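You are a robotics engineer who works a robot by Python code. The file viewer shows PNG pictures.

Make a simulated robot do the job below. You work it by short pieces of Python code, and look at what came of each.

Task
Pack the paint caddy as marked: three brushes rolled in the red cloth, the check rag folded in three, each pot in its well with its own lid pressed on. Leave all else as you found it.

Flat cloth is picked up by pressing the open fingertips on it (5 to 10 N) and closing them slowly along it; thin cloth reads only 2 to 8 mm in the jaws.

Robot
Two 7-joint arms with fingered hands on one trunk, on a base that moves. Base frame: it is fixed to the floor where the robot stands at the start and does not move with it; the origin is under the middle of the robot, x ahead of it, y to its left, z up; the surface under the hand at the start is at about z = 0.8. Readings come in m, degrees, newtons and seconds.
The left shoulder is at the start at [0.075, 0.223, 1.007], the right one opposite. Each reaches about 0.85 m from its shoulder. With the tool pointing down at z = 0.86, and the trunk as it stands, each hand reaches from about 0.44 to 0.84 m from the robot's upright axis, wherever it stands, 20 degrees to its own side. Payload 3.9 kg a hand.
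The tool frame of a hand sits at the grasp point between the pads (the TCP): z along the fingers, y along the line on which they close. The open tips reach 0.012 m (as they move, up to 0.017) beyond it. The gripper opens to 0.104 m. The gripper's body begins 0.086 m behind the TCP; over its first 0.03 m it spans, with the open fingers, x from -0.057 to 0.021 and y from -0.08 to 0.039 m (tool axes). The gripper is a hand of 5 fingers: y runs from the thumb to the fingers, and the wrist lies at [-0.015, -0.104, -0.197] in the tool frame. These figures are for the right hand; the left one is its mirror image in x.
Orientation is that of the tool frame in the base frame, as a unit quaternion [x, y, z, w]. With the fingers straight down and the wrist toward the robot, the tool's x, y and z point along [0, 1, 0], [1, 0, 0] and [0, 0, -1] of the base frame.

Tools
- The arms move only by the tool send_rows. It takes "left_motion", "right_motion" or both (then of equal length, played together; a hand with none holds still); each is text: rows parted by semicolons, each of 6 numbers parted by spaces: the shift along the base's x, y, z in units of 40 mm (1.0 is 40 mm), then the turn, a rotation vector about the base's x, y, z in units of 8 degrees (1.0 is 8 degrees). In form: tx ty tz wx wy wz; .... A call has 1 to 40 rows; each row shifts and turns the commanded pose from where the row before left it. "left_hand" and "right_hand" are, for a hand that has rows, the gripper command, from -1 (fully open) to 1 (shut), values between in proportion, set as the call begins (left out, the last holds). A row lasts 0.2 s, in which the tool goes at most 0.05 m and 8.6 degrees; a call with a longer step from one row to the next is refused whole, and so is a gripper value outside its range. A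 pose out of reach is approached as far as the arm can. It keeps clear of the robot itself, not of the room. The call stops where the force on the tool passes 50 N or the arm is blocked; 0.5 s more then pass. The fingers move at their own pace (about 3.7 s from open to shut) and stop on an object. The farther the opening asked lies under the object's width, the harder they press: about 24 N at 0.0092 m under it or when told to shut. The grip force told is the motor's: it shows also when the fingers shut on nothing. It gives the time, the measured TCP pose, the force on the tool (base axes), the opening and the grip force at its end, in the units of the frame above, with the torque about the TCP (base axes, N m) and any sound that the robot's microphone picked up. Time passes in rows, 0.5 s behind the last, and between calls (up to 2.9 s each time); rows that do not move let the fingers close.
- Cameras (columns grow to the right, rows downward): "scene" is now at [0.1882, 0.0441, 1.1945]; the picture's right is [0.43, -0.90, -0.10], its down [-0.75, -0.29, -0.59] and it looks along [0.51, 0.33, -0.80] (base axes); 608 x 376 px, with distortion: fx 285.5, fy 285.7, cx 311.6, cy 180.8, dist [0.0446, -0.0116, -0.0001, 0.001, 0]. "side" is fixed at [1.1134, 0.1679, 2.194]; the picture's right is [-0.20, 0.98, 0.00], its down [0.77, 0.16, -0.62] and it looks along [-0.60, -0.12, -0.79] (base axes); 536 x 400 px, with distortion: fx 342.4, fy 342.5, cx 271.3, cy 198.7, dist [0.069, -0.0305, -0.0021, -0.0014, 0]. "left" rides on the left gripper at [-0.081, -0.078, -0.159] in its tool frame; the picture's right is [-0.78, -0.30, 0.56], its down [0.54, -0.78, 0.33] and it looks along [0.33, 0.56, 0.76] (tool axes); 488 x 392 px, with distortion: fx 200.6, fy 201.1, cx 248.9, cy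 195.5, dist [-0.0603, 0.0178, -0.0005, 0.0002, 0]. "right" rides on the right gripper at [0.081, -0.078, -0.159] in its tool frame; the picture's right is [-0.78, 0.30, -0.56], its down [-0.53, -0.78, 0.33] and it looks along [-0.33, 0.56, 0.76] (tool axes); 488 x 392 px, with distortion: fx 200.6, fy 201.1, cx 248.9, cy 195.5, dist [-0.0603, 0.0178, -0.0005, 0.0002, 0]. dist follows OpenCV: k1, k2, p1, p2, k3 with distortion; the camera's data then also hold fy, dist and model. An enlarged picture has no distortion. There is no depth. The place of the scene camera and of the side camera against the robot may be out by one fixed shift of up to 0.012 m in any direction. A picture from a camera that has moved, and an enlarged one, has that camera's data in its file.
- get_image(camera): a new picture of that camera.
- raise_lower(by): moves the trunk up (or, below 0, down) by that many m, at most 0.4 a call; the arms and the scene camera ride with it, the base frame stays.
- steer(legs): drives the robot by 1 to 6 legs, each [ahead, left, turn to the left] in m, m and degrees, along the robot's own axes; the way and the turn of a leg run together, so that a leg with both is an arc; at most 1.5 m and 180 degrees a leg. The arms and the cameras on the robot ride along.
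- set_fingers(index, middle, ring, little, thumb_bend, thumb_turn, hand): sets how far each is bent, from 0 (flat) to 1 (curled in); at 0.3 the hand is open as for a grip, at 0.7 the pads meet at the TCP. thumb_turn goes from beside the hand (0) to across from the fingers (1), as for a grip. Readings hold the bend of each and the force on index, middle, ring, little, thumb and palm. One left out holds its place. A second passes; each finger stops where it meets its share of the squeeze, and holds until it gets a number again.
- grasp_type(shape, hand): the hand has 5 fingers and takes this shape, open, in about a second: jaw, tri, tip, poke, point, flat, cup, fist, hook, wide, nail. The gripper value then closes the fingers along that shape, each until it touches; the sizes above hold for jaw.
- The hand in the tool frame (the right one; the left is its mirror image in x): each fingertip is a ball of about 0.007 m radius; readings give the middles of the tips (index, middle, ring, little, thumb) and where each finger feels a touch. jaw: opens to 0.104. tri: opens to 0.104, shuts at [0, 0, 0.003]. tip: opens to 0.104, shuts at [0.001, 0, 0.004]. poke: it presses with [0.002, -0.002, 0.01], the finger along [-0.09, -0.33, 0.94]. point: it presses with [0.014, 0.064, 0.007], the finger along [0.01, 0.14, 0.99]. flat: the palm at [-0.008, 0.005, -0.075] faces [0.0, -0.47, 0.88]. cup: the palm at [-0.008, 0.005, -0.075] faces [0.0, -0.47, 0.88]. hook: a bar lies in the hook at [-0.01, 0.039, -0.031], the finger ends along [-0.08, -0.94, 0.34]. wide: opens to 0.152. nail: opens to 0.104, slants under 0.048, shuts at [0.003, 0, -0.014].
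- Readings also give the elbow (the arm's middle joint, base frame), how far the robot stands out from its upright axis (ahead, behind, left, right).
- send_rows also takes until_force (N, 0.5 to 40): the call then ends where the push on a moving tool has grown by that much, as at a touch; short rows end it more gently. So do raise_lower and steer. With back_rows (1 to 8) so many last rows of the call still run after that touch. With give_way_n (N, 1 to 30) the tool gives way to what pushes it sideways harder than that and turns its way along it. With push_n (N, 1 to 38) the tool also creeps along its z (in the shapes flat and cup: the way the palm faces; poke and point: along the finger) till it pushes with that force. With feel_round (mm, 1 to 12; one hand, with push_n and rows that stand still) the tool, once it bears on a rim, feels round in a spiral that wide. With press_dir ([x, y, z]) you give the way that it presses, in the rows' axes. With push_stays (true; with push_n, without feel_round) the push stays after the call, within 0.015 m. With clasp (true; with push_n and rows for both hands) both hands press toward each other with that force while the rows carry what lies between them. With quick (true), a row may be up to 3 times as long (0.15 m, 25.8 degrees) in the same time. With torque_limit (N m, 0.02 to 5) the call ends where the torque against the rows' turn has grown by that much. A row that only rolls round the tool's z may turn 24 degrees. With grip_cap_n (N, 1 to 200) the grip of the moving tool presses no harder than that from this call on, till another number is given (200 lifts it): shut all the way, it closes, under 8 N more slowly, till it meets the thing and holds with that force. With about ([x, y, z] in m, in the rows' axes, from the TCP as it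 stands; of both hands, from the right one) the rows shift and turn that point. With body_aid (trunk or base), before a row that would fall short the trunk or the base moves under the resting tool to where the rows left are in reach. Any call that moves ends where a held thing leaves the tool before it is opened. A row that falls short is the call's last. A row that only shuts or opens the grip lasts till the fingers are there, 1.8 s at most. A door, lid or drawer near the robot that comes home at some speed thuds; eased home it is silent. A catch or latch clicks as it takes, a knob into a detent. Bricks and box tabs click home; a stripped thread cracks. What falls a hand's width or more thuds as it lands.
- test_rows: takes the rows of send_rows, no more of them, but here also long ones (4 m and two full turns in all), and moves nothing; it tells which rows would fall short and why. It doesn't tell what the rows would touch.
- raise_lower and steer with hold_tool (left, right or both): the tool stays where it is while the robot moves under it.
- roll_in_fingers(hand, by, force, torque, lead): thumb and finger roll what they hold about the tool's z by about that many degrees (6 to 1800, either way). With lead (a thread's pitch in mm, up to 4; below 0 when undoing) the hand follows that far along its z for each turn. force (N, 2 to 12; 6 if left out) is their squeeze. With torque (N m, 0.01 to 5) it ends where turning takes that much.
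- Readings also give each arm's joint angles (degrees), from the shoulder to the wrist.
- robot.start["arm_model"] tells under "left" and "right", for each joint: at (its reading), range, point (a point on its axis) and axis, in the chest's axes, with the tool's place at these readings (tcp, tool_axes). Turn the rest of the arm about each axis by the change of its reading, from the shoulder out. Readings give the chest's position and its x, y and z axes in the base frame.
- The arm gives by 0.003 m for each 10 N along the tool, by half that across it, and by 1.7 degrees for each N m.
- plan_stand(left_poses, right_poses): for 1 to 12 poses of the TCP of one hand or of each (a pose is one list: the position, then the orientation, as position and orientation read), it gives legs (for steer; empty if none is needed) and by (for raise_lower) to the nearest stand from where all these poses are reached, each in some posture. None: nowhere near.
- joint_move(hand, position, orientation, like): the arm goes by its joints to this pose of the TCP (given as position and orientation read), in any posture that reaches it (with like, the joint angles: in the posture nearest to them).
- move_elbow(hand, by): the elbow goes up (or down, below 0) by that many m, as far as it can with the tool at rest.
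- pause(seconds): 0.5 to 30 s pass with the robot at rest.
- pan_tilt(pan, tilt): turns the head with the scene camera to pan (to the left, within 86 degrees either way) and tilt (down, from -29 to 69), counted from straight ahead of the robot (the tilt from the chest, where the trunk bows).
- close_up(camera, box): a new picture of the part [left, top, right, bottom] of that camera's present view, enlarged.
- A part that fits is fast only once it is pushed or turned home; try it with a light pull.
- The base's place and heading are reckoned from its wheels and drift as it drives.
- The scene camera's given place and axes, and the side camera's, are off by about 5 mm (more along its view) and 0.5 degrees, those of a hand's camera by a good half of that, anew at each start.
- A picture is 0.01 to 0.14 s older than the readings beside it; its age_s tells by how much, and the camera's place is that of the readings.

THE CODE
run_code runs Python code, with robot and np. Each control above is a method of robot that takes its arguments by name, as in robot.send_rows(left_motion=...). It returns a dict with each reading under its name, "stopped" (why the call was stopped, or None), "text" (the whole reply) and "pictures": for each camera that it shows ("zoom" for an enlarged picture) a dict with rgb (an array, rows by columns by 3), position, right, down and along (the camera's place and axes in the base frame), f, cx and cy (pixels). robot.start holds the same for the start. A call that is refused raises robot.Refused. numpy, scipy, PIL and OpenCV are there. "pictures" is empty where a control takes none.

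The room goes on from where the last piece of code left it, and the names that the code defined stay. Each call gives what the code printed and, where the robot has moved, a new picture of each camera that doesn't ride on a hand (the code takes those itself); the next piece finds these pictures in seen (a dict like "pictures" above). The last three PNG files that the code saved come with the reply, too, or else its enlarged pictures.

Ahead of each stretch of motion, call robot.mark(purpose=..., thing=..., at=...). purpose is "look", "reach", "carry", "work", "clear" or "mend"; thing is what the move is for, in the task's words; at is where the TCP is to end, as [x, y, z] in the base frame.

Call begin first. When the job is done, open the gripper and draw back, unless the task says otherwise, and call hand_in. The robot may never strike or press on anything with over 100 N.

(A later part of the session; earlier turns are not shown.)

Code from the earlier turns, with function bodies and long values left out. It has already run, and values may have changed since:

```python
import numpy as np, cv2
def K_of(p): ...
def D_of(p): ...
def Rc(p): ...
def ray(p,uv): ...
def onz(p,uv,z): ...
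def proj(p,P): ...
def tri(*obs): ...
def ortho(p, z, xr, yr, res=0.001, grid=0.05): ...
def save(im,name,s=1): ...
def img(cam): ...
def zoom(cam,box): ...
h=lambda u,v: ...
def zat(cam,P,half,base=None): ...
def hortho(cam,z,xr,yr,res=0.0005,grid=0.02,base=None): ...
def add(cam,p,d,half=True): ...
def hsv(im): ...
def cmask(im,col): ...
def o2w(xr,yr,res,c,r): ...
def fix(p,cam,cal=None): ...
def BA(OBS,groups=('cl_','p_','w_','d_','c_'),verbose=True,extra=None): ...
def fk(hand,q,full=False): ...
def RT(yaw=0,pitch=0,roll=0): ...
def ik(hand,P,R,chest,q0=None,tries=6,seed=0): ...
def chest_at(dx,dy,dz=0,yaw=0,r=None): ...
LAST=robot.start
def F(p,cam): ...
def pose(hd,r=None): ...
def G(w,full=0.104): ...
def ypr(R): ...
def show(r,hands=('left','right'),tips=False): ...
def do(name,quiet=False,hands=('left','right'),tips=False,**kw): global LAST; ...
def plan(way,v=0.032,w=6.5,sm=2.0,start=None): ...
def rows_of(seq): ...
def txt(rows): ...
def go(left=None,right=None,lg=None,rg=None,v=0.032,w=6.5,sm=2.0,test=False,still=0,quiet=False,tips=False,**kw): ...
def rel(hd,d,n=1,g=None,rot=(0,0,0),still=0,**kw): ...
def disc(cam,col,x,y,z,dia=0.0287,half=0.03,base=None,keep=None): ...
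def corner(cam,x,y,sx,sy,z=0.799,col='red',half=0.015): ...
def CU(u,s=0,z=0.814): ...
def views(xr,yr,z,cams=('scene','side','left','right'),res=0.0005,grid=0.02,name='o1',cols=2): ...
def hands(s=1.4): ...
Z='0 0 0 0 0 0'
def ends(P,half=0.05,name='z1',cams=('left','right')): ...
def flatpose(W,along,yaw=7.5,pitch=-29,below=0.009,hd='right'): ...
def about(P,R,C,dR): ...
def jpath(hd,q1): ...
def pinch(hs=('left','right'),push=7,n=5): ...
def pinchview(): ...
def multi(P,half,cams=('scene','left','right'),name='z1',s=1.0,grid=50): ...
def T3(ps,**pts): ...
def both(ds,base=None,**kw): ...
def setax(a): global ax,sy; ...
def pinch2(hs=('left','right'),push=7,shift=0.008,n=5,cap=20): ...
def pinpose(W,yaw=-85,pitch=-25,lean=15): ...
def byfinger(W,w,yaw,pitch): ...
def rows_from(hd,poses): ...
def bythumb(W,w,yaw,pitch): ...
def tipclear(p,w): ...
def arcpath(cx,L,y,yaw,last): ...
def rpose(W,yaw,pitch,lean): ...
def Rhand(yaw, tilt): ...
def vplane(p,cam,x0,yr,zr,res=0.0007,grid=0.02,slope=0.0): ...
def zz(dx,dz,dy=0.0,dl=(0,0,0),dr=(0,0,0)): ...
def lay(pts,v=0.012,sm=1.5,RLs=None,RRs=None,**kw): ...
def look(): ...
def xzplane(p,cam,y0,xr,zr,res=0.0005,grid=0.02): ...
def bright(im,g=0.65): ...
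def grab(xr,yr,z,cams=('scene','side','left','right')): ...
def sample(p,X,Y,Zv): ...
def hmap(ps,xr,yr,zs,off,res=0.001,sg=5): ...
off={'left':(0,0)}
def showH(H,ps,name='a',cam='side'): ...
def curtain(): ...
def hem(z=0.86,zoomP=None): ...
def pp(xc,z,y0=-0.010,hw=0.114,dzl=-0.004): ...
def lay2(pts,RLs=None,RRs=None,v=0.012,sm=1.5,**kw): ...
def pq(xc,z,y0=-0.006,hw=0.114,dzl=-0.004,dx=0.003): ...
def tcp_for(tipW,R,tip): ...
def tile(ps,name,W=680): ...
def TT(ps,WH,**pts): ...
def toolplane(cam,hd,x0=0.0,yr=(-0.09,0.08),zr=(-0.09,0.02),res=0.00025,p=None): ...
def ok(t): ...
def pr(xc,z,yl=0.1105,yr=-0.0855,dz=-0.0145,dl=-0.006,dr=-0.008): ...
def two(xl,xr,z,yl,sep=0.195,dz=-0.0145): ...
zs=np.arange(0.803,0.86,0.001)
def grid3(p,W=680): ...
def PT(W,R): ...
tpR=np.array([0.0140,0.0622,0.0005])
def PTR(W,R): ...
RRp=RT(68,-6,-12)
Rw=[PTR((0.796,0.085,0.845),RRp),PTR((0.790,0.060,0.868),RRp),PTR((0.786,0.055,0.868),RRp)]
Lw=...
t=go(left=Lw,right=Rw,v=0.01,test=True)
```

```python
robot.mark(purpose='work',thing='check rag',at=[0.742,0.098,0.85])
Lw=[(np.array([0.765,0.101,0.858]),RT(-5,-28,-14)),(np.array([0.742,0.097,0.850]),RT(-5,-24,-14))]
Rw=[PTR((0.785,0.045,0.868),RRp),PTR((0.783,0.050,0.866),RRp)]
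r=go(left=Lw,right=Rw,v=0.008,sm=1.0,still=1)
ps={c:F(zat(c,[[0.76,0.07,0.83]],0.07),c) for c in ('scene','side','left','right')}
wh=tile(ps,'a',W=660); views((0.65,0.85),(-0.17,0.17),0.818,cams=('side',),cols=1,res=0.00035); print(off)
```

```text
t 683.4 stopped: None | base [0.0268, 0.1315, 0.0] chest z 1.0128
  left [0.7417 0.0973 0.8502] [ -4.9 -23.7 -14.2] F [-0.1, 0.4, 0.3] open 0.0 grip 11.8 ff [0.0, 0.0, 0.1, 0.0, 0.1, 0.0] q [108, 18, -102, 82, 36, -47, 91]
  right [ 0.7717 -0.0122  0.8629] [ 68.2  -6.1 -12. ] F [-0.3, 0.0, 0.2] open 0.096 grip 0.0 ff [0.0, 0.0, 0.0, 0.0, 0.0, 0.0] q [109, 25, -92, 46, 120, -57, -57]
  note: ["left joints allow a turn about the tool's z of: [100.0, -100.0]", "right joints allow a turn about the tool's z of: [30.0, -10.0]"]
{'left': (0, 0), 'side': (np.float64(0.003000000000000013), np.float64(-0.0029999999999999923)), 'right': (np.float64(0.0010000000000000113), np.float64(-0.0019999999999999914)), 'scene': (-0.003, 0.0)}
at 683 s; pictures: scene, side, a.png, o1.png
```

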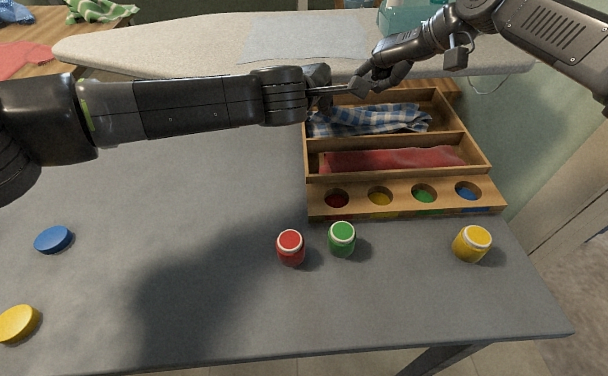

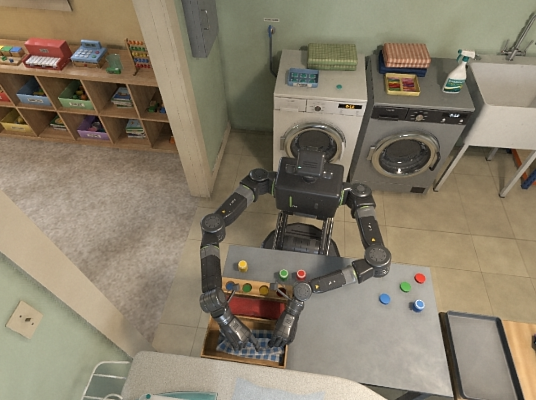

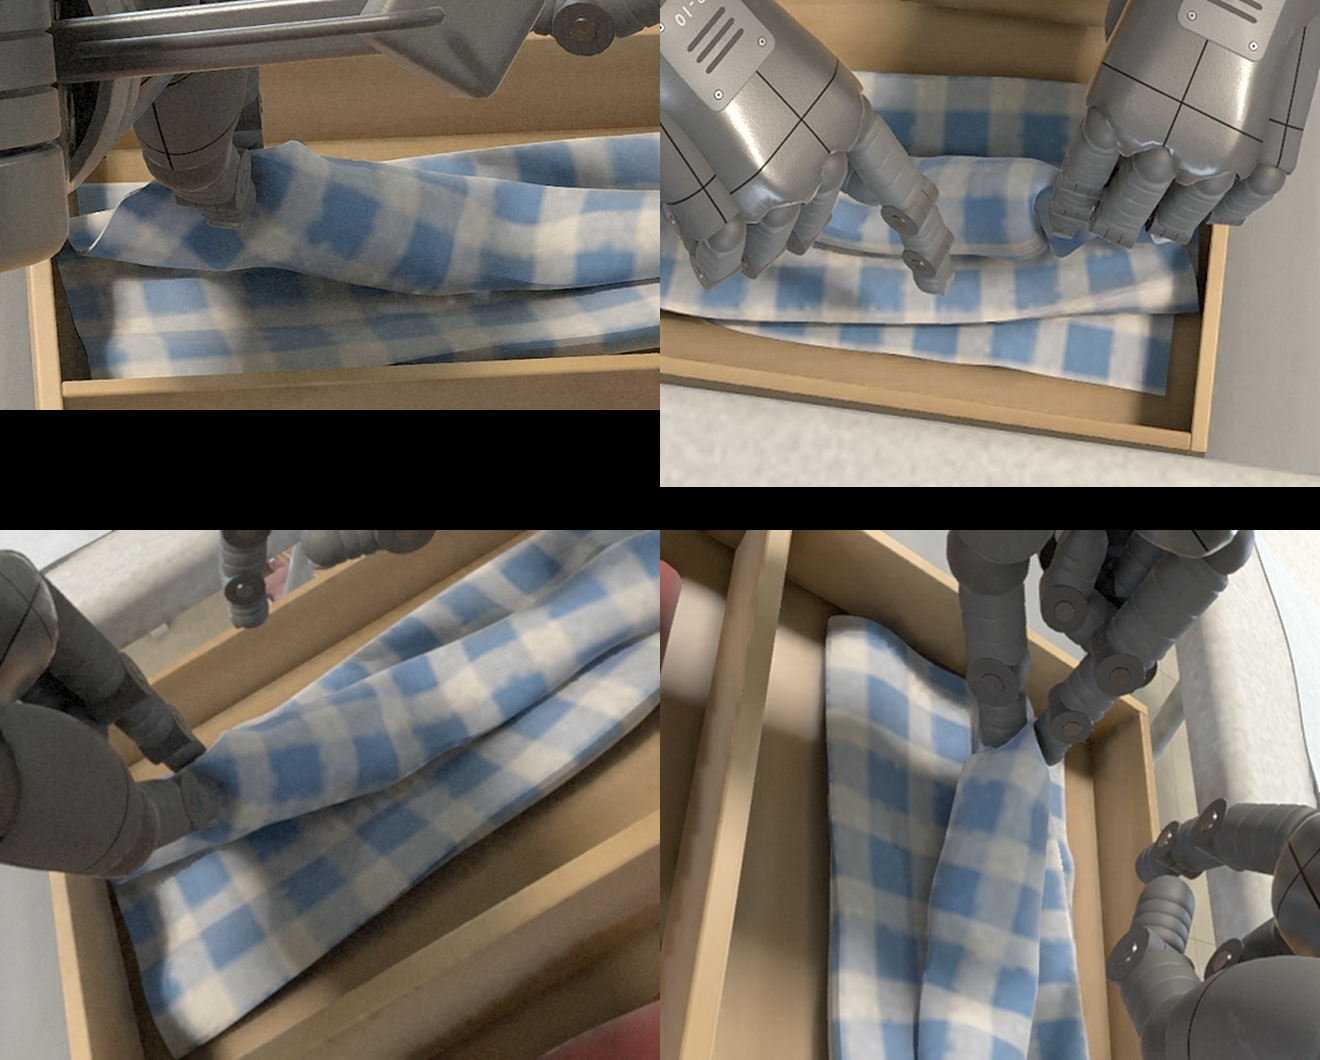

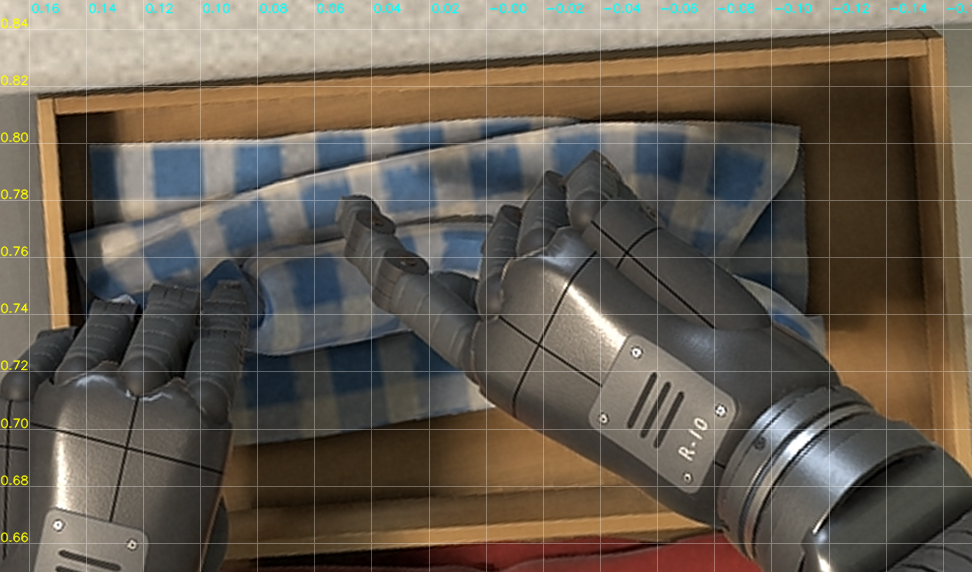

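```python
RRh=RT(3,-8,4)
Rw=[(np.array([0.765,-0.05,0.895]),RT(45,-8,-5)),(np.array([0.775,-0.088,0.885]),RRh)]
t=go(right=Rw+[(np.array([0.788,-0.088,0.85]),RRh),(np.array([0.788,-0.088,0.82]),RRh)],test=True)
if 'every row is in reach' in str(t):
    robot.mark(purpose='reach',thing='check rag',at=[0.775,-0.088,0.885])
    r=go(right=[(np.array([0.765,-0.03,0.892]),RT(60,-8,-8))],v=0.015,sm=0.5,quiet=True)
    r=do('grasp_type',quiet=True,shape='tip',hand='right')
    r=go(right=[(np.array([0.765,-0.088,0.89]),RRh)],v=0.008,w=5,sm=1.0,rg=G(0.028),still=1,tips=True)
    g={c:F(zat(c,[[0.775,-0.07,0.82]],0.07),c) for c in ('scene','side','left','right')}
    wh=tile(g,'a',W=660)
    g2=grab((0.70,0.83),(-0.14,0.04),0.82)
    X,Y,H,S=hmap({k:g2[k] for k in ('left','scene','right')},(0.70,0.83),(-0.14,0.04),zs,off,sg=4); showH(H,g2,'c',cam='right')
```

```text
15 rows: every row is in reach
right fingertips at the last pose, as now bent (base frame): [[0.849, -0.071, 0.829], [0.774, -0.103, 0.876], [0.772, -0.119, 0.879], [0.773, -0.131, 0.883], [0.814, -0.071, 0.852]]
t 688.6 stopped: None | base [0.0268, 0.1315, 0.0] chest z 1.0124
  right [ 0.7656 -0.0888  0.8895] [ 3.2 -7.9  4. ] F [-0.2, 0.1, 0.3] open 0.0242 grip 0.0 ff [0.0, 0.1, 0.0, 0.0, 0.0, 0.1] q [130, 33, -125, 72, 92, -39, 41]
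    tips [[0.0004, 0.0198, 0.0049], [-0.0087, -0.0041, -0.0471], [-0.0251, -0.007, -0.056], [-0.0358, -0.0083, -0.0618], [0.0004, -0.0226, 0.0027]] [0.59, 0.93, 0.95, 0.96, 0.6, 1.0]
  note: ["right joints allow a turn about the tool's z of: [90.0, -60.0]"]
at 689 s; pictures: scene, side, a.png, c.png
```

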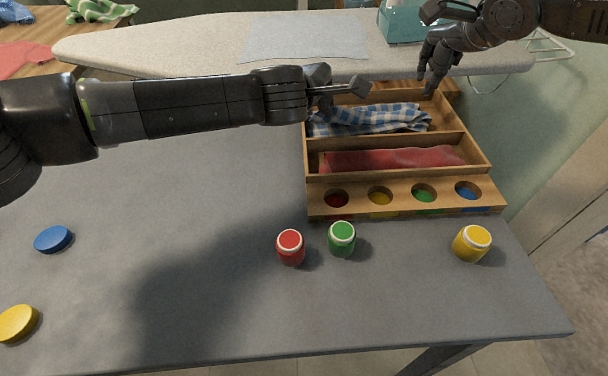

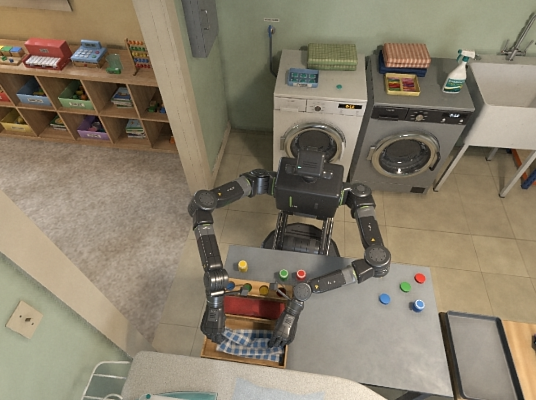

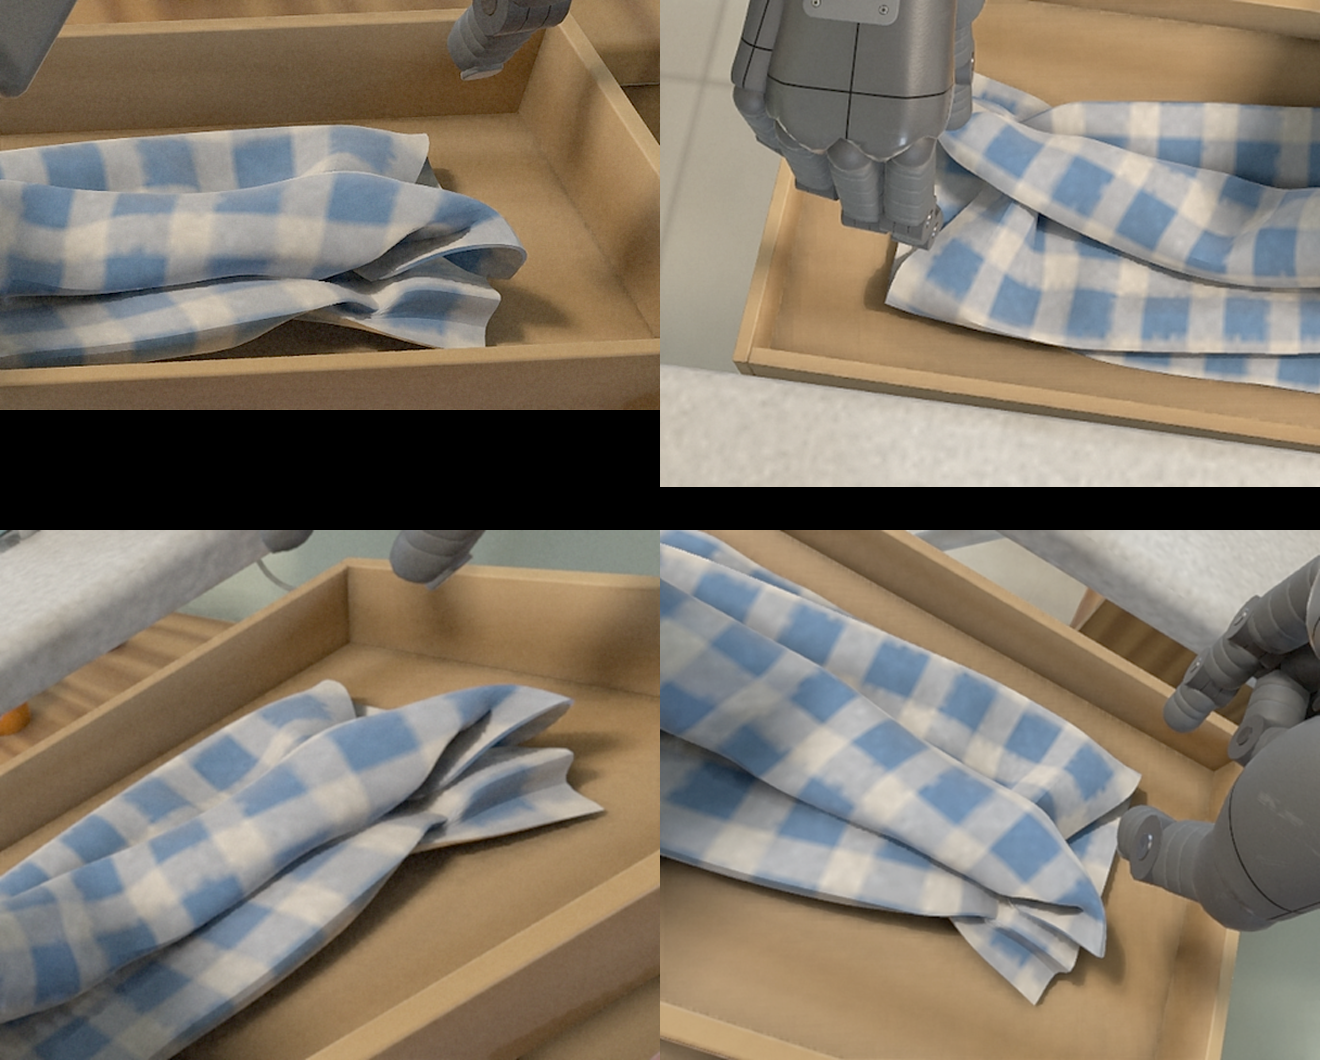

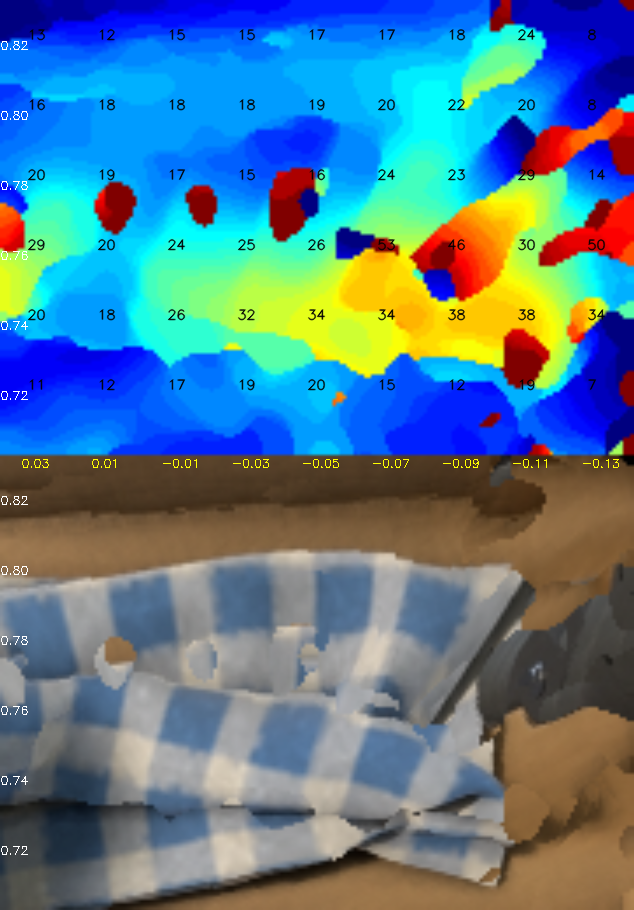

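```python
tiR=np.array([0.0004,0.0198,0.0049]); ttR=np.array([0.0004,-0.0226,0.0027])
R7=RT(3,5,4)
def IR(W,R): return (np.array(W)-R.apply(tiR),R)
Rw=[IR((0.790,-0.076,0.85),R7),IR((0.790,-0.076,0.8148),R7),IR((0.769,-0.078,0.8148),R7),IR((0.775,-0.078,0.848),R7),IR((0.793,-0.078,0.848),R7)]
t=go(right=Rw,test=True)
if 'every row is in reach' in str(t):
    robot.mark(purpose='mend',thing='check rag',at=Rw[2][0].tolist())
    r=go(right=Rw[:2],v=[0.012,0.008],sm=0.8,still=1,tips=True)
    r=go(right=Rw[2:],v=[0.005,0.010,0.010],sm=0.7,still=1,tips=True)
    g={c:F(zat(c,[[0.765,-0.07,0.82]],0.07),c) for c in ('scene','side','left','right')}
    wh=tile(g,'a',W=660)
    g2=grab((0.68,0.83),(-0.14,0.04),0.82)
    X,Y,H,S=hmap({k:g2[k] for k in ('left','scene','right')},(0.68,0.83),(-0.14,0.04),zs,off,sg=4); showH(H,g2,'c',cam='right')
```

```text
8 rows: every row is in reach
right fingertips at the last pose, as now bent (base frame): [[0.793, -0.078, 0.849], [0.774, -0.091, 0.901], [0.772, -0.108, 0.909], [0.772, -0.119, 0.915], [0.751, -0.08, 0.854]]
t 691.1 stopped: None | base [0.0268, 0.1315, 0.0] chest z 1.0124
  right [ 0.7701 -0.0767  0.8222] [2.8 4.9 4. ] F [-0.5, 0.4, 3.0] open 0.0255 grip 0.0 ff [0.0, 0.0, 0.1, 0.1, 0.1, 0.0] q [118, 25, -119, 55, 103, -49, 28]
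    tips [[0.0004, 0.0198, 0.0049], [-0.0087, -0.0041, -0.0471], [-0.0251, -0.007, -0.056], [-0.0358, -0.0083, -0.0618], [0.0004, -0.0226, 0.0027]] [0.6, 0.93, 0.95, 0.96, 0.6, 1.0]
  note: ["right joints allow a turn about the tool's z of: [60.0, -40.0]"]
t 693.6 stopped: None | base [0.0268, 0.1315, 0.0] chest z 1.0127
  right [ 0.7739 -0.0799  0.8539] [3.3 5.1 4. ] F [-0.3, -0.1, 0.0] open 0.026 grip 0.0 ff [0.0, 0.0, 0.1, 0.0, 0.0, 0.0] q [120, 25, -117, 52, 106, -53, 24]
    tips [[-0.0001, 0.0211, 0.0047], [-0.0087, -0.0041, -0.0471], [-0.0251, -0.007, -0.056], [-0.0358, -0.0083, -0.0618], [0.0004, -0.0226, 0.0027]] [0.58, 0.93, 0.95, 0.96, 0.6, 1.0]
  note: ["right joints allow a turn about the tool's z of: [60.0, -40.0]"]
at 694 s; pictures: scene, side, a.png, c.png
```

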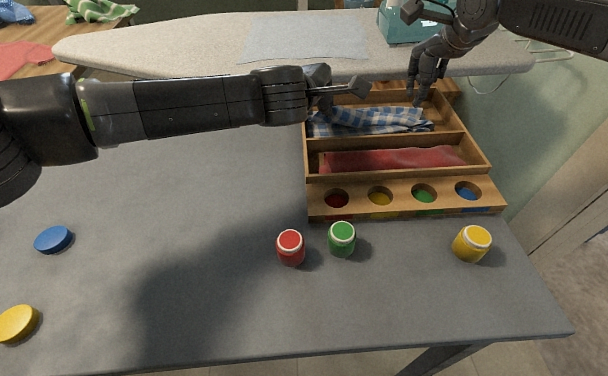

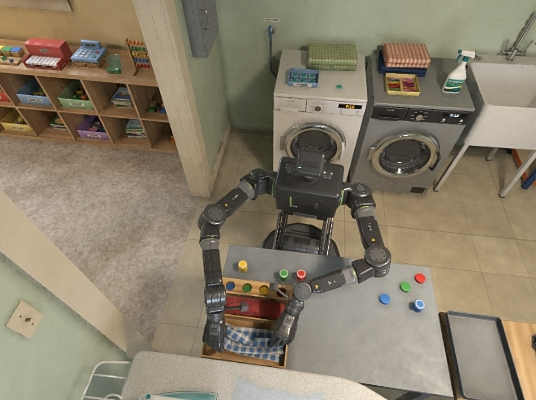

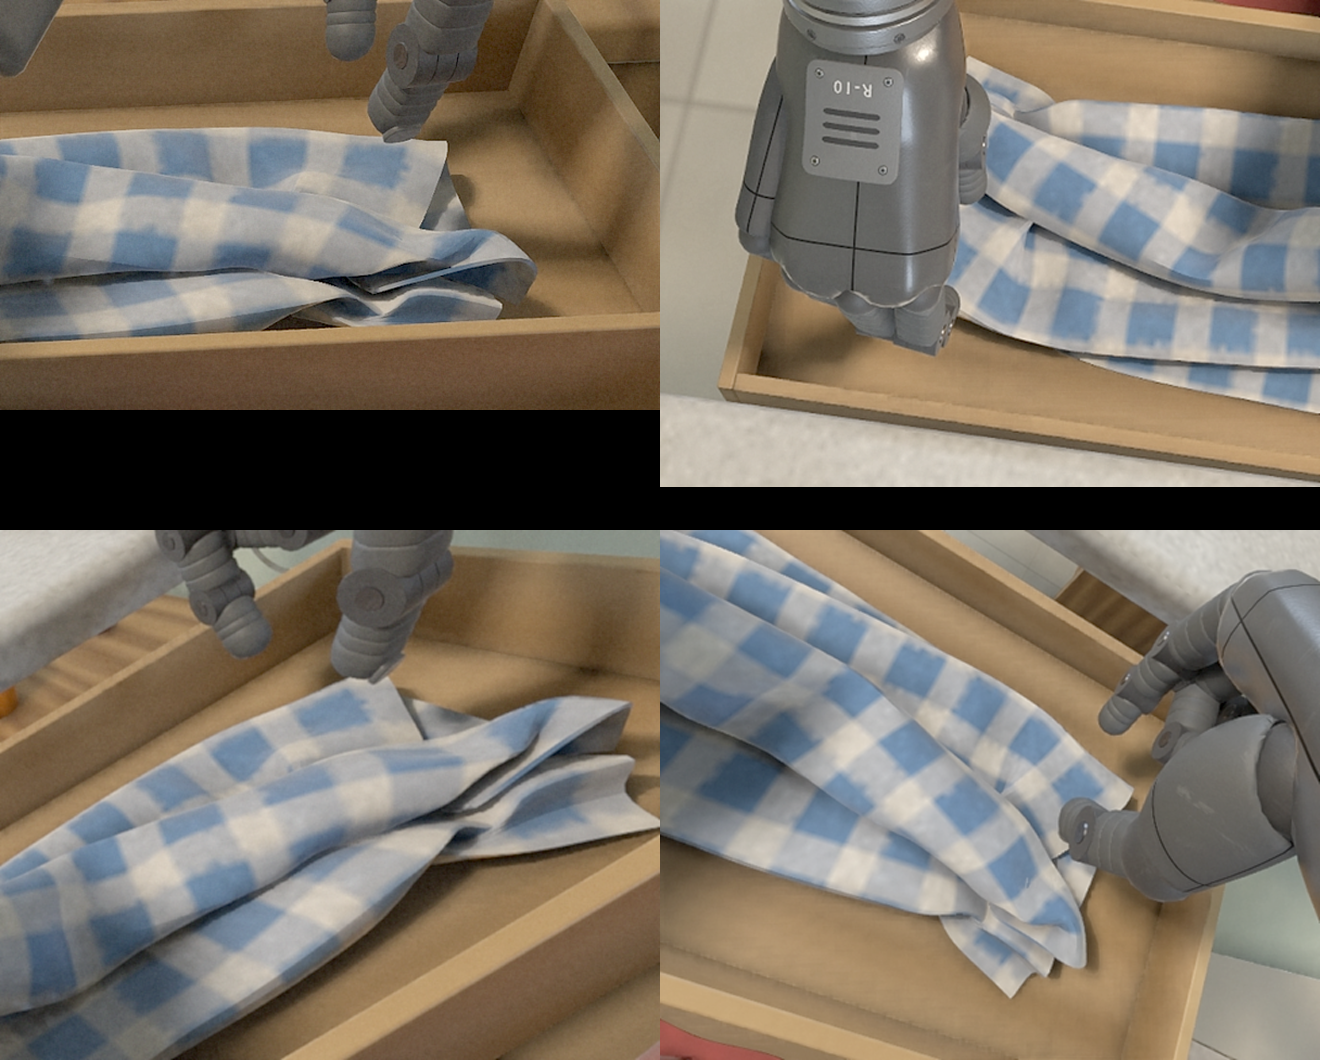

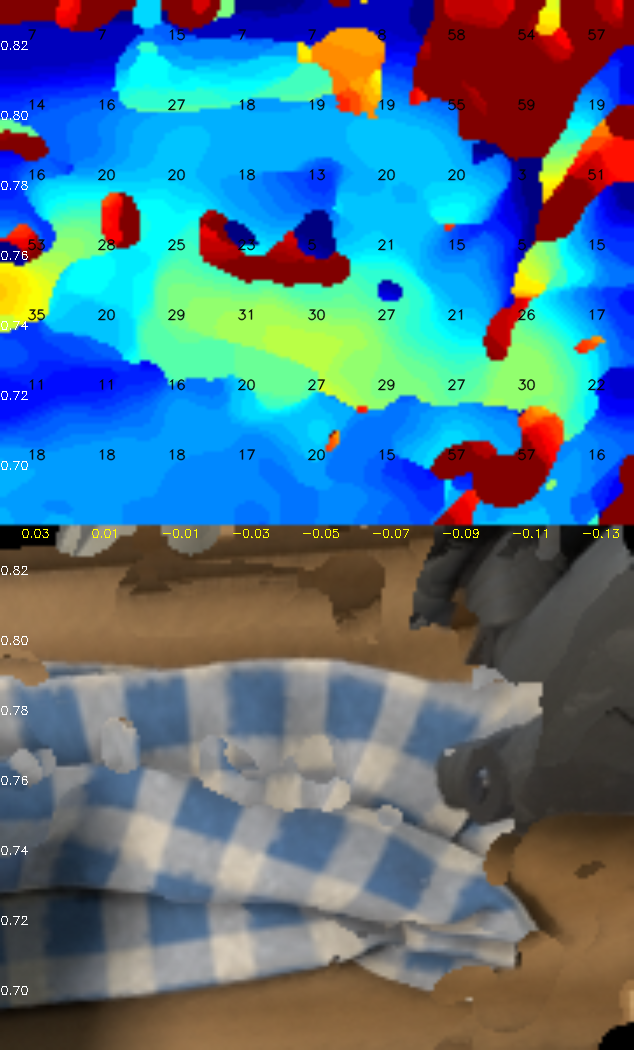

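```python
tiR=np.array([0.0,0.0211,0.0047]); R7=RT(3,4,4)
Rw=[IR((0.799,-0.083,0.836),R7),IR((0.799,-0.083,0.8158),R7)]
robot.mark(purpose='reach',thing='check rag',at=Rw[-1][0].tolist())
r=go(right=Rw,v=[0.008,0.007],sm=0.8,still=0,tips=True)
P,R=pose('right'); print(np.round(P+R.apply(LAST['right_fingertips']),4).tolist())
r=do('send_rows',hands=['right'],tips=True,right_motion=';'.join([Z]*7),right_hand=1,grip_cap_n=14)
robot.mark(purpose='work',thing='check rag',at=[0.772,-0.084,0.852])
r=go(right=[(np.array([0.772,-0.084,0.852]),RT(3,-4,4))],v=0.008,sm=0.8,still=1,tips=True)
g={c:F(zat(c,[[0.765,-0.06,0.835]],0.075),c) for c in ('scene','side','left','right')}
wh=tile(g,'a',W=660)
```

```text
t 695.2 stopped: None | base [0.0268, 0.1315, 0.0] chest z 1.0127
  right [ 0.7781 -0.0848  0.8216] [2.8 4.4 4.1] F [-0.4, 0.0, 0.2] open 0.026 grip 0.1 ff [0.1, 0.0, 0.0, 0.1, 0.0, 0.0] q [117, 25, -117, 53, 103, -49, 26]
    tips [[-0.0001, 0.0211, 0.0047], [-0.0087, -0.0041, -0.0471], [-0.0251, -0.007, -0.056], [-0.0358, -0.0083, -0.0618], [0.0004, -0.0226, 0.0027]] [0.58, 0.93, 0.95, 0.96, 0.6, 1.0]
  note: ["right joints allow a turn about the tool's z of: [60.0, -40.0]"]
[[0.7987, -0.0836, 0.8153], [0.7781, -0.0968, 0.8681], [0.7766, -0.1139, 0.876], [0.7763, -0.125, 0.8812], [0.7554, -0.0853, 0.8207]]
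t 698.1 stopped: None | base [0.0268, 0.1315, 0.0] chest z 1.0127
  right [ 0.7785 -0.0845  0.8222] [2.8 4.4 4.1] F [0.0, 0.1, 0.5] open 0.0 grip 13.7 ff [0.0, 0.0, 0.0, 0.0, 0.0, 0.0] q [117, 25, -117, 52, 103, -49, 26]
    tips [[0.0012, 0.0057, 0.0047], [-0.0088, -0.0034, -0.0575], [-0.025, -0.0051, -0.0647], [-0.0372, -0.0059, -0.0695], [0.0, -0.0089, 0.0045]] [0.67, 1.0, 1.0, 1.0, 0.7, 1.0]
  note: ["right joints allow a turn about the tool's z of: [60.0, -40.0]"]
t 699.5 stopped: None | base [0.0268, 0.1315, 0.0] chest z 1.0131
  right [ 0.772  -0.0843  0.852 ] [ 3.3 -4.2  3.7] F [-0.3, 0.0, 0.2] open 0.0 grip 13.7 ff [0.0, 0.1, 0.0, 0.0, 0.1, 0.1] q [124, 30, -123, 66, 94, -40, 38]
    tips [[0.0012, 0.0057, 0.0047], [-0.0097, -0.0018, -0.0589], [-0.0254, -0.0044, -0.0654], [-0.0372, -0.0059, -0.0695], [0.0, -0.0089, 0.0045]] [0.67, 1.0, 1.0, 1.0, 0.7, 1.0]
  note: ["right joints allow a turn about the tool's z of: [80.0, -60.0]"]
at 699 s; pictures: scene, side, a.png
```

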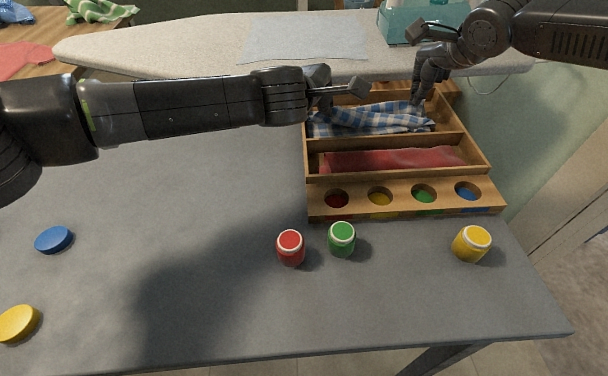

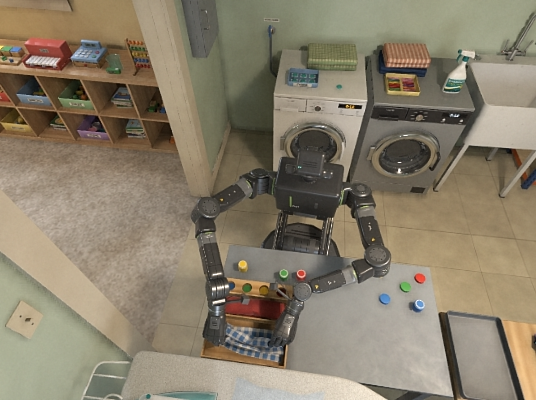

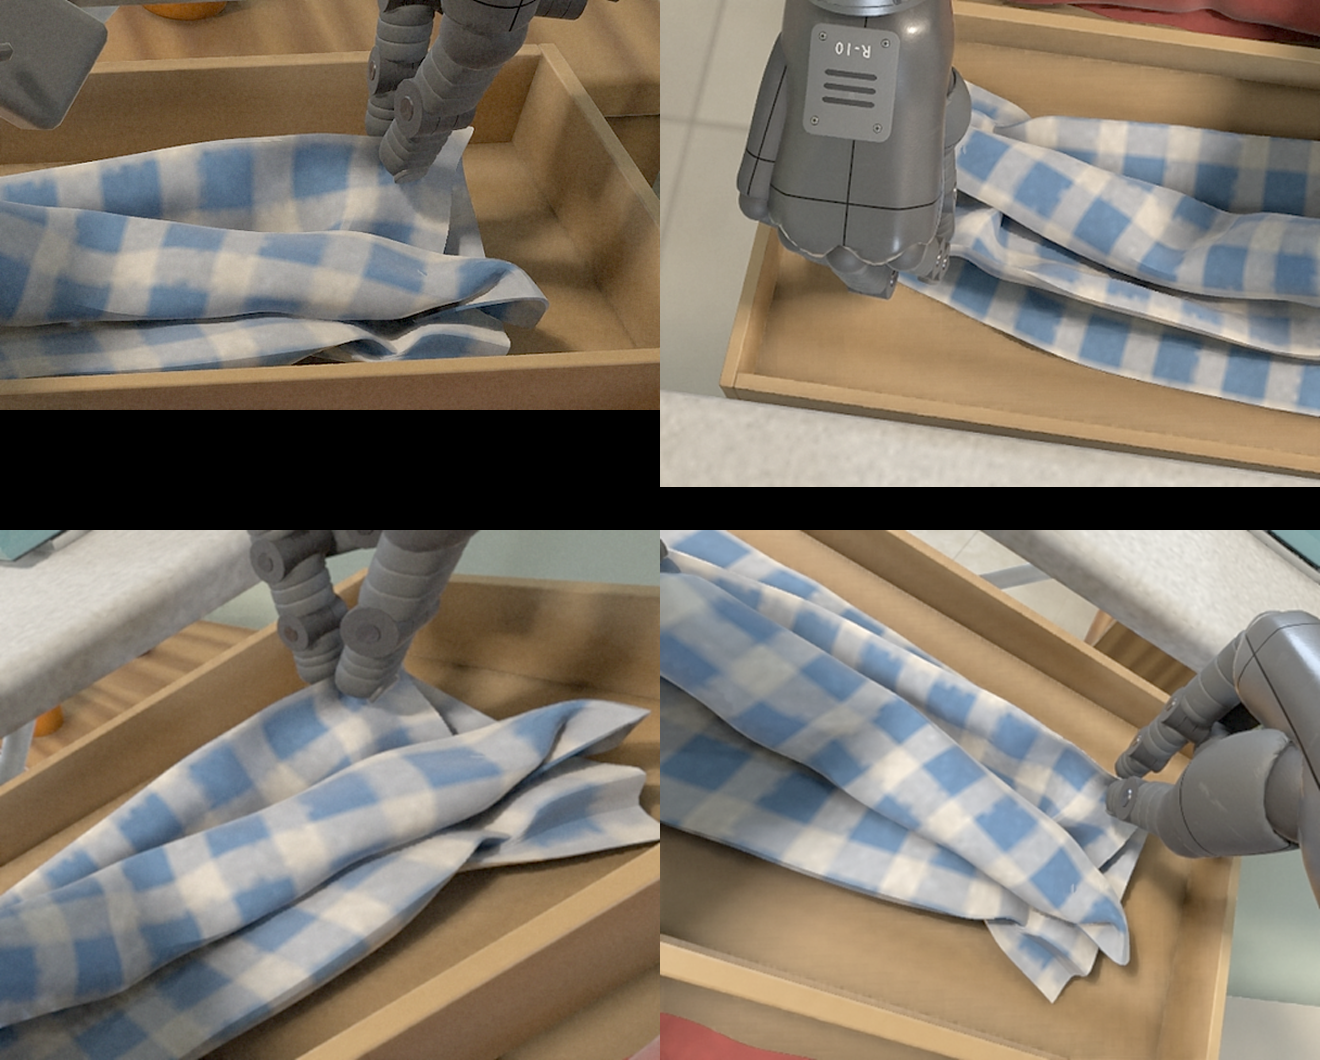

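```python
robot.mark(purpose='work',thing='check rag',at=[0.727,0.097,0.832])
r=go(left=[(np.array([0.727,0.097,0.832]),RT(-3,-10,-8))],v=0.007,sm=0.8,quiet=True)
r=do('send_rows',quiet=True,left_motion=';'.join([Z]*3),left_hand=G(0.016))
robot.mark(purpose='reach',thing='check rag',at=[0.755,0.095,0.875])
r=go(left=[(np.array([0.727,0.097,0.862]),RT(-3,-8,-6)),(np.array([0.750,0.097,0.876]),RT(0,-3,-5))],v=0.010,sm=0.8,still=1,tips=True)
g={c:F(zat(c,[[0.755,0.075,0.825]],0.07),c) for c in ('scene','side','left','right')}
wh=tile(g,'a',W=660)
g2=grab((0.68,0.82),(-0.02,0.15),0.82)
X,Y,H,S=hmap({k:g2[k] for k in ('left','scene','right')},(0.68,0.82),(-0.02,0.15),zs,off,sg=4); showH(H,g2,'c',cam='right')
```

```text
t 704.2 stopped: None | base [0.0268, 0.1315, 0.0] chest z 1.0131
  left [0.7498 0.0973 0.8755] [-0.1 -3.1 -4.9] F [0.0, 0.1, 0.1] open 0.0167 grip 0.0 ff [0.0, 0.1, 0.0, 0.1, 0.0, 0.0] q [114, 4, -99, 56, 72, -62, 61]
    tips [[-0.0003, 0.0146, 0.0034], [0.0071, -0.0031, -0.0471], [0.0243, -0.0072, -0.0561], [0.0374, -0.0079, -0.0615], [-0.0006, -0.0162, 0.0029]] [0.63, 0.93, 0.95, 0.96, 0.64, 1.0]
  note: ["left joints allow a turn about the tool's z of: [70.0, -40.0]"]
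at 704 s; pictures: scene, side, a.png, c.png
```

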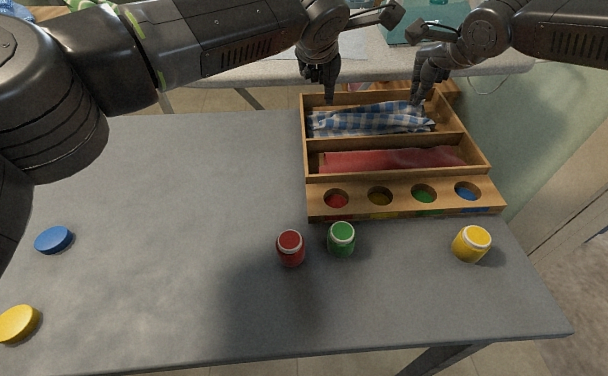

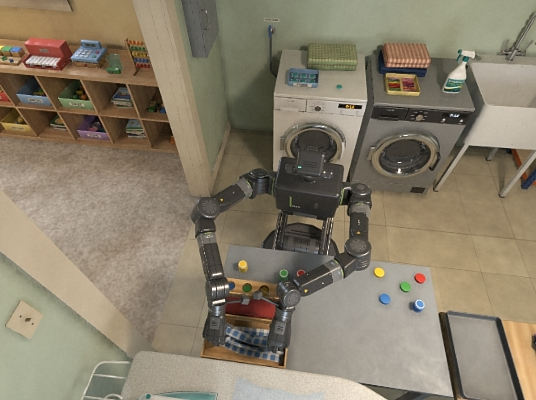

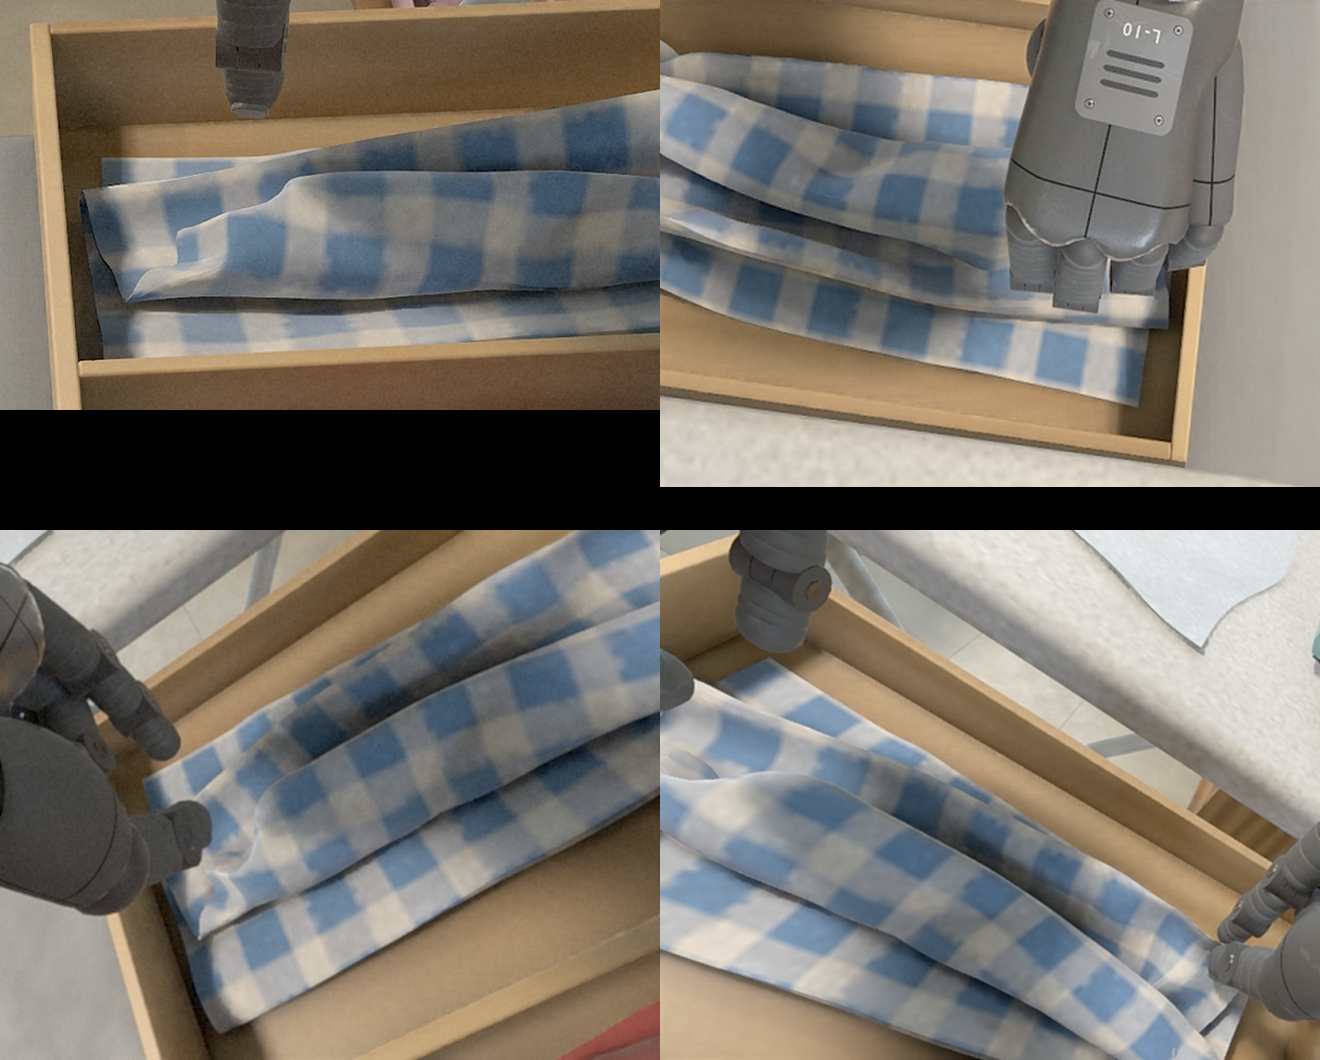

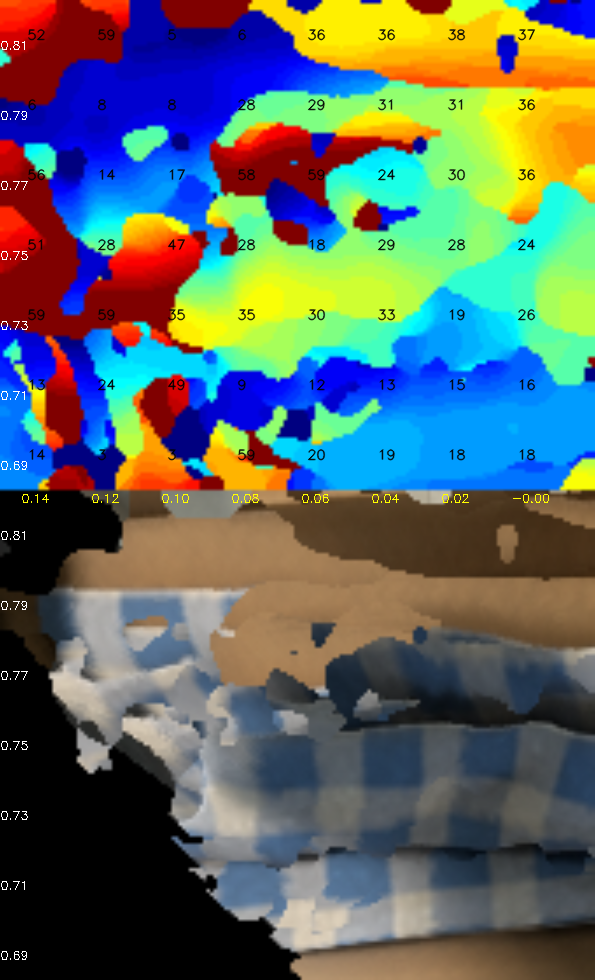

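```python
g={c:F(zat(c,[[0.755,0.118,0.822]],0.04),c) for c in ('scene','side','left','right')}
wh=tile(g,'a',W=660)
```

```text
at 704 s; pictures: a.png
```

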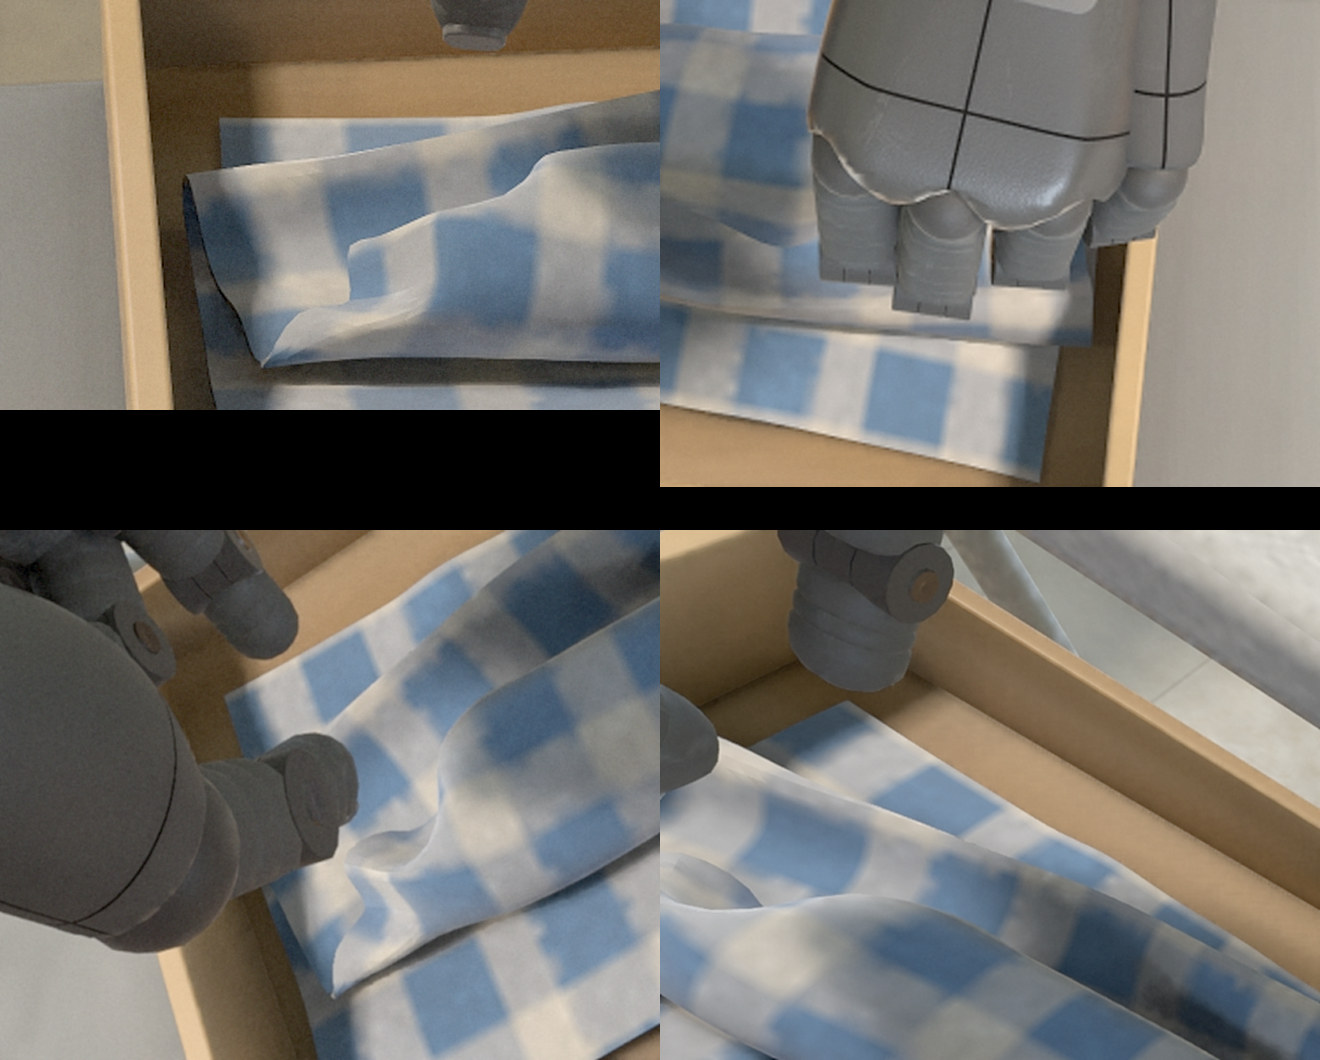

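```python
TT(ps if False else g,wh,ridge=[(378,150),(440,635),(925,825)],ridge2=[(378,150),(345,712),(810,782)],flap=[(350,245),(348,865)],loop=[(263,365),(332,997)],hem=[(220,119),(1039,482),(226,695),(848,701)],f2=[(187,177),(1092,300)])
```

```text
ridge (array([0.7801, 0.0997, 0.8043]), [0.0124, 0.017, 0.0056])
ridge2 (array([0.7659, 0.111 , 0.8187]), [0.0019, 0.0051, 0.0039])
flap (array([0.7366, 0.1173, 0.819 ]), [0.0005, 0.0005])
loop (array([0.7159, 0.1322, 0.8113]), [0.0002, 0.0002])
hem (array([0.7958, 0.1387, 0.8029]), [0.0009, 0.0029, 0.0016, 0.0006])
f2 (array([0.7611, 0.1429, 0.8154]), [0.002, 0.002])
at 704 s; pictures: none, as the robot has not moved
```

```python
R8=RT(-2,2,-4)
Pc=np.array([0.7635,0.118,0.8203])
Lw=[(np.array([0.7635,0.118,0.85]),R8),(Pc,R8)]
t=go(left=Lw,test=True)
if 'every row is in reach' in str(t):
    robot.mark(purpose='reach',thing='check rag',at=Pc.tolist())
    r=go(left=Lw,v=[0.008,0.007],sm=0.8,lg=G(0.022),tips=True)
    P,R=pose('left'); print(np.round(P+R.apply(LAST['left_fingertips']),4).tolist())
    r=do('send_rows',hands=['left'],tips=True,left_motion=';'.join([Z]*6),left_hand=1,grip_cap_n=14)
    robot.mark(purpose='work',thing='check rag',at=[0.757,0.116,0.852])
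    r=go(left=[(np.array([0.757,0.115,0.852]),RT(-3,-6,-6))],v=0.008,sm=0.8,still=1,tips=True)
    g={c:F(zat(c,[[0.755,0.075,0.835]],0.075),c) for c in ('scene','side','left','right')}
    wh=tile(g,'a',W=660)
```

```text
5 rows: every row is in reach
left fingertips at the last pose, as now bent (base frame): [[0.778, 0.117, 0.816], [0.763, 0.129, 0.867], [0.76, 0.147, 0.875], [0.759, 0.159, 0.88], [0.748, 0.118, 0.818]]
t 706.5 stopped: None | base [0.0268, 0.1315, 0.0] chest z 1.0123
  left [0.7634 0.1173 0.8206] [-1.9  2.2 -3.9] F [0.1, 0.1, 0.4] open 0.0216 grip 0.0 ff [0.1, 0.0, 0.1, 0.1, 0.0, 0.0] q [109, 2, -99, 46, 77, -60, 50]
    tips [[-0.0005, 0.0176, 0.004], [0.0071, -0.0031, -0.0471], [0.0243, -0.0072, -0.0561], [0.0374, -0.0079, -0.0615], [0.0007, -0.0192, 0.0029]] [0.61, 0.93, 0.95, 0.96, 0.62, 1.0]
  note: ["left joints allow a turn about the tool's z of: [50.0, -30.0]"]
[[0.7808, 0.1159, 0.816], [0.7624, 0.1276, 0.8672], [0.7592, 0.1455, 0.8751], [0.7592, 0.159, 0.8797], [0.7441, 0.1185, 0.8184]]
t 709.5 stopped: None | base [0.0268, 0.1315, 0.0] chest z 1.0123
  left [0.7641 0.1175 0.821 ] [-1.9  2.2 -3.9] F [0.3, 0.1, 1.2] open 0.0 grip 14.2 ff [0.0, 0.0, 0.1, 0.0, 0.1, 0.0] q [109, 2, -99, 46, 77, -60, 50]
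    tips [[-0.0008, 0.0065, 0.0056], [0.0075, -0.0022, -0.0589], [0.0252, -0.0056, -0.0658], [0.0371, -0.0059, -0.0697], [-0.0003, -0.0074, 0.0034]] [0.67, 1.0, 1.0, 1.0, 0.7, 1.0]
  note: ["left joints allow a turn about the tool's z of: [50.0, -30.0]"]
t 710.9 stopped: None | base [0.0268, 0.1315, 0.0] chest z 1.0123
  left [0.7564 0.1157 0.8516] [-2.9 -5.8 -6. ] F [-0.1, 0.2, 0.3] open 0.0 grip 13.4 ff [0.1, 0.0, 0.1, 0.0, 0.0, 0.1] q [112, 8, -100, 62, 69, -56, 62]
    tips [[-0.0008, 0.0065, 0.0056], [0.0075, -0.0022, -0.0589], [0.0252, -0.0056, -0.0658], [0.0371, -0.0059, -0.0697], [-0.0003, -0.0074, 0.0034]] [0.67, 1.0, 1.0, 1.0, 0.7, 1.0]
  note: ["left joints allow a turn about the tool's z of: [70.0, -50.0]"]
at 711 s; pictures: scene, side, a.png
```

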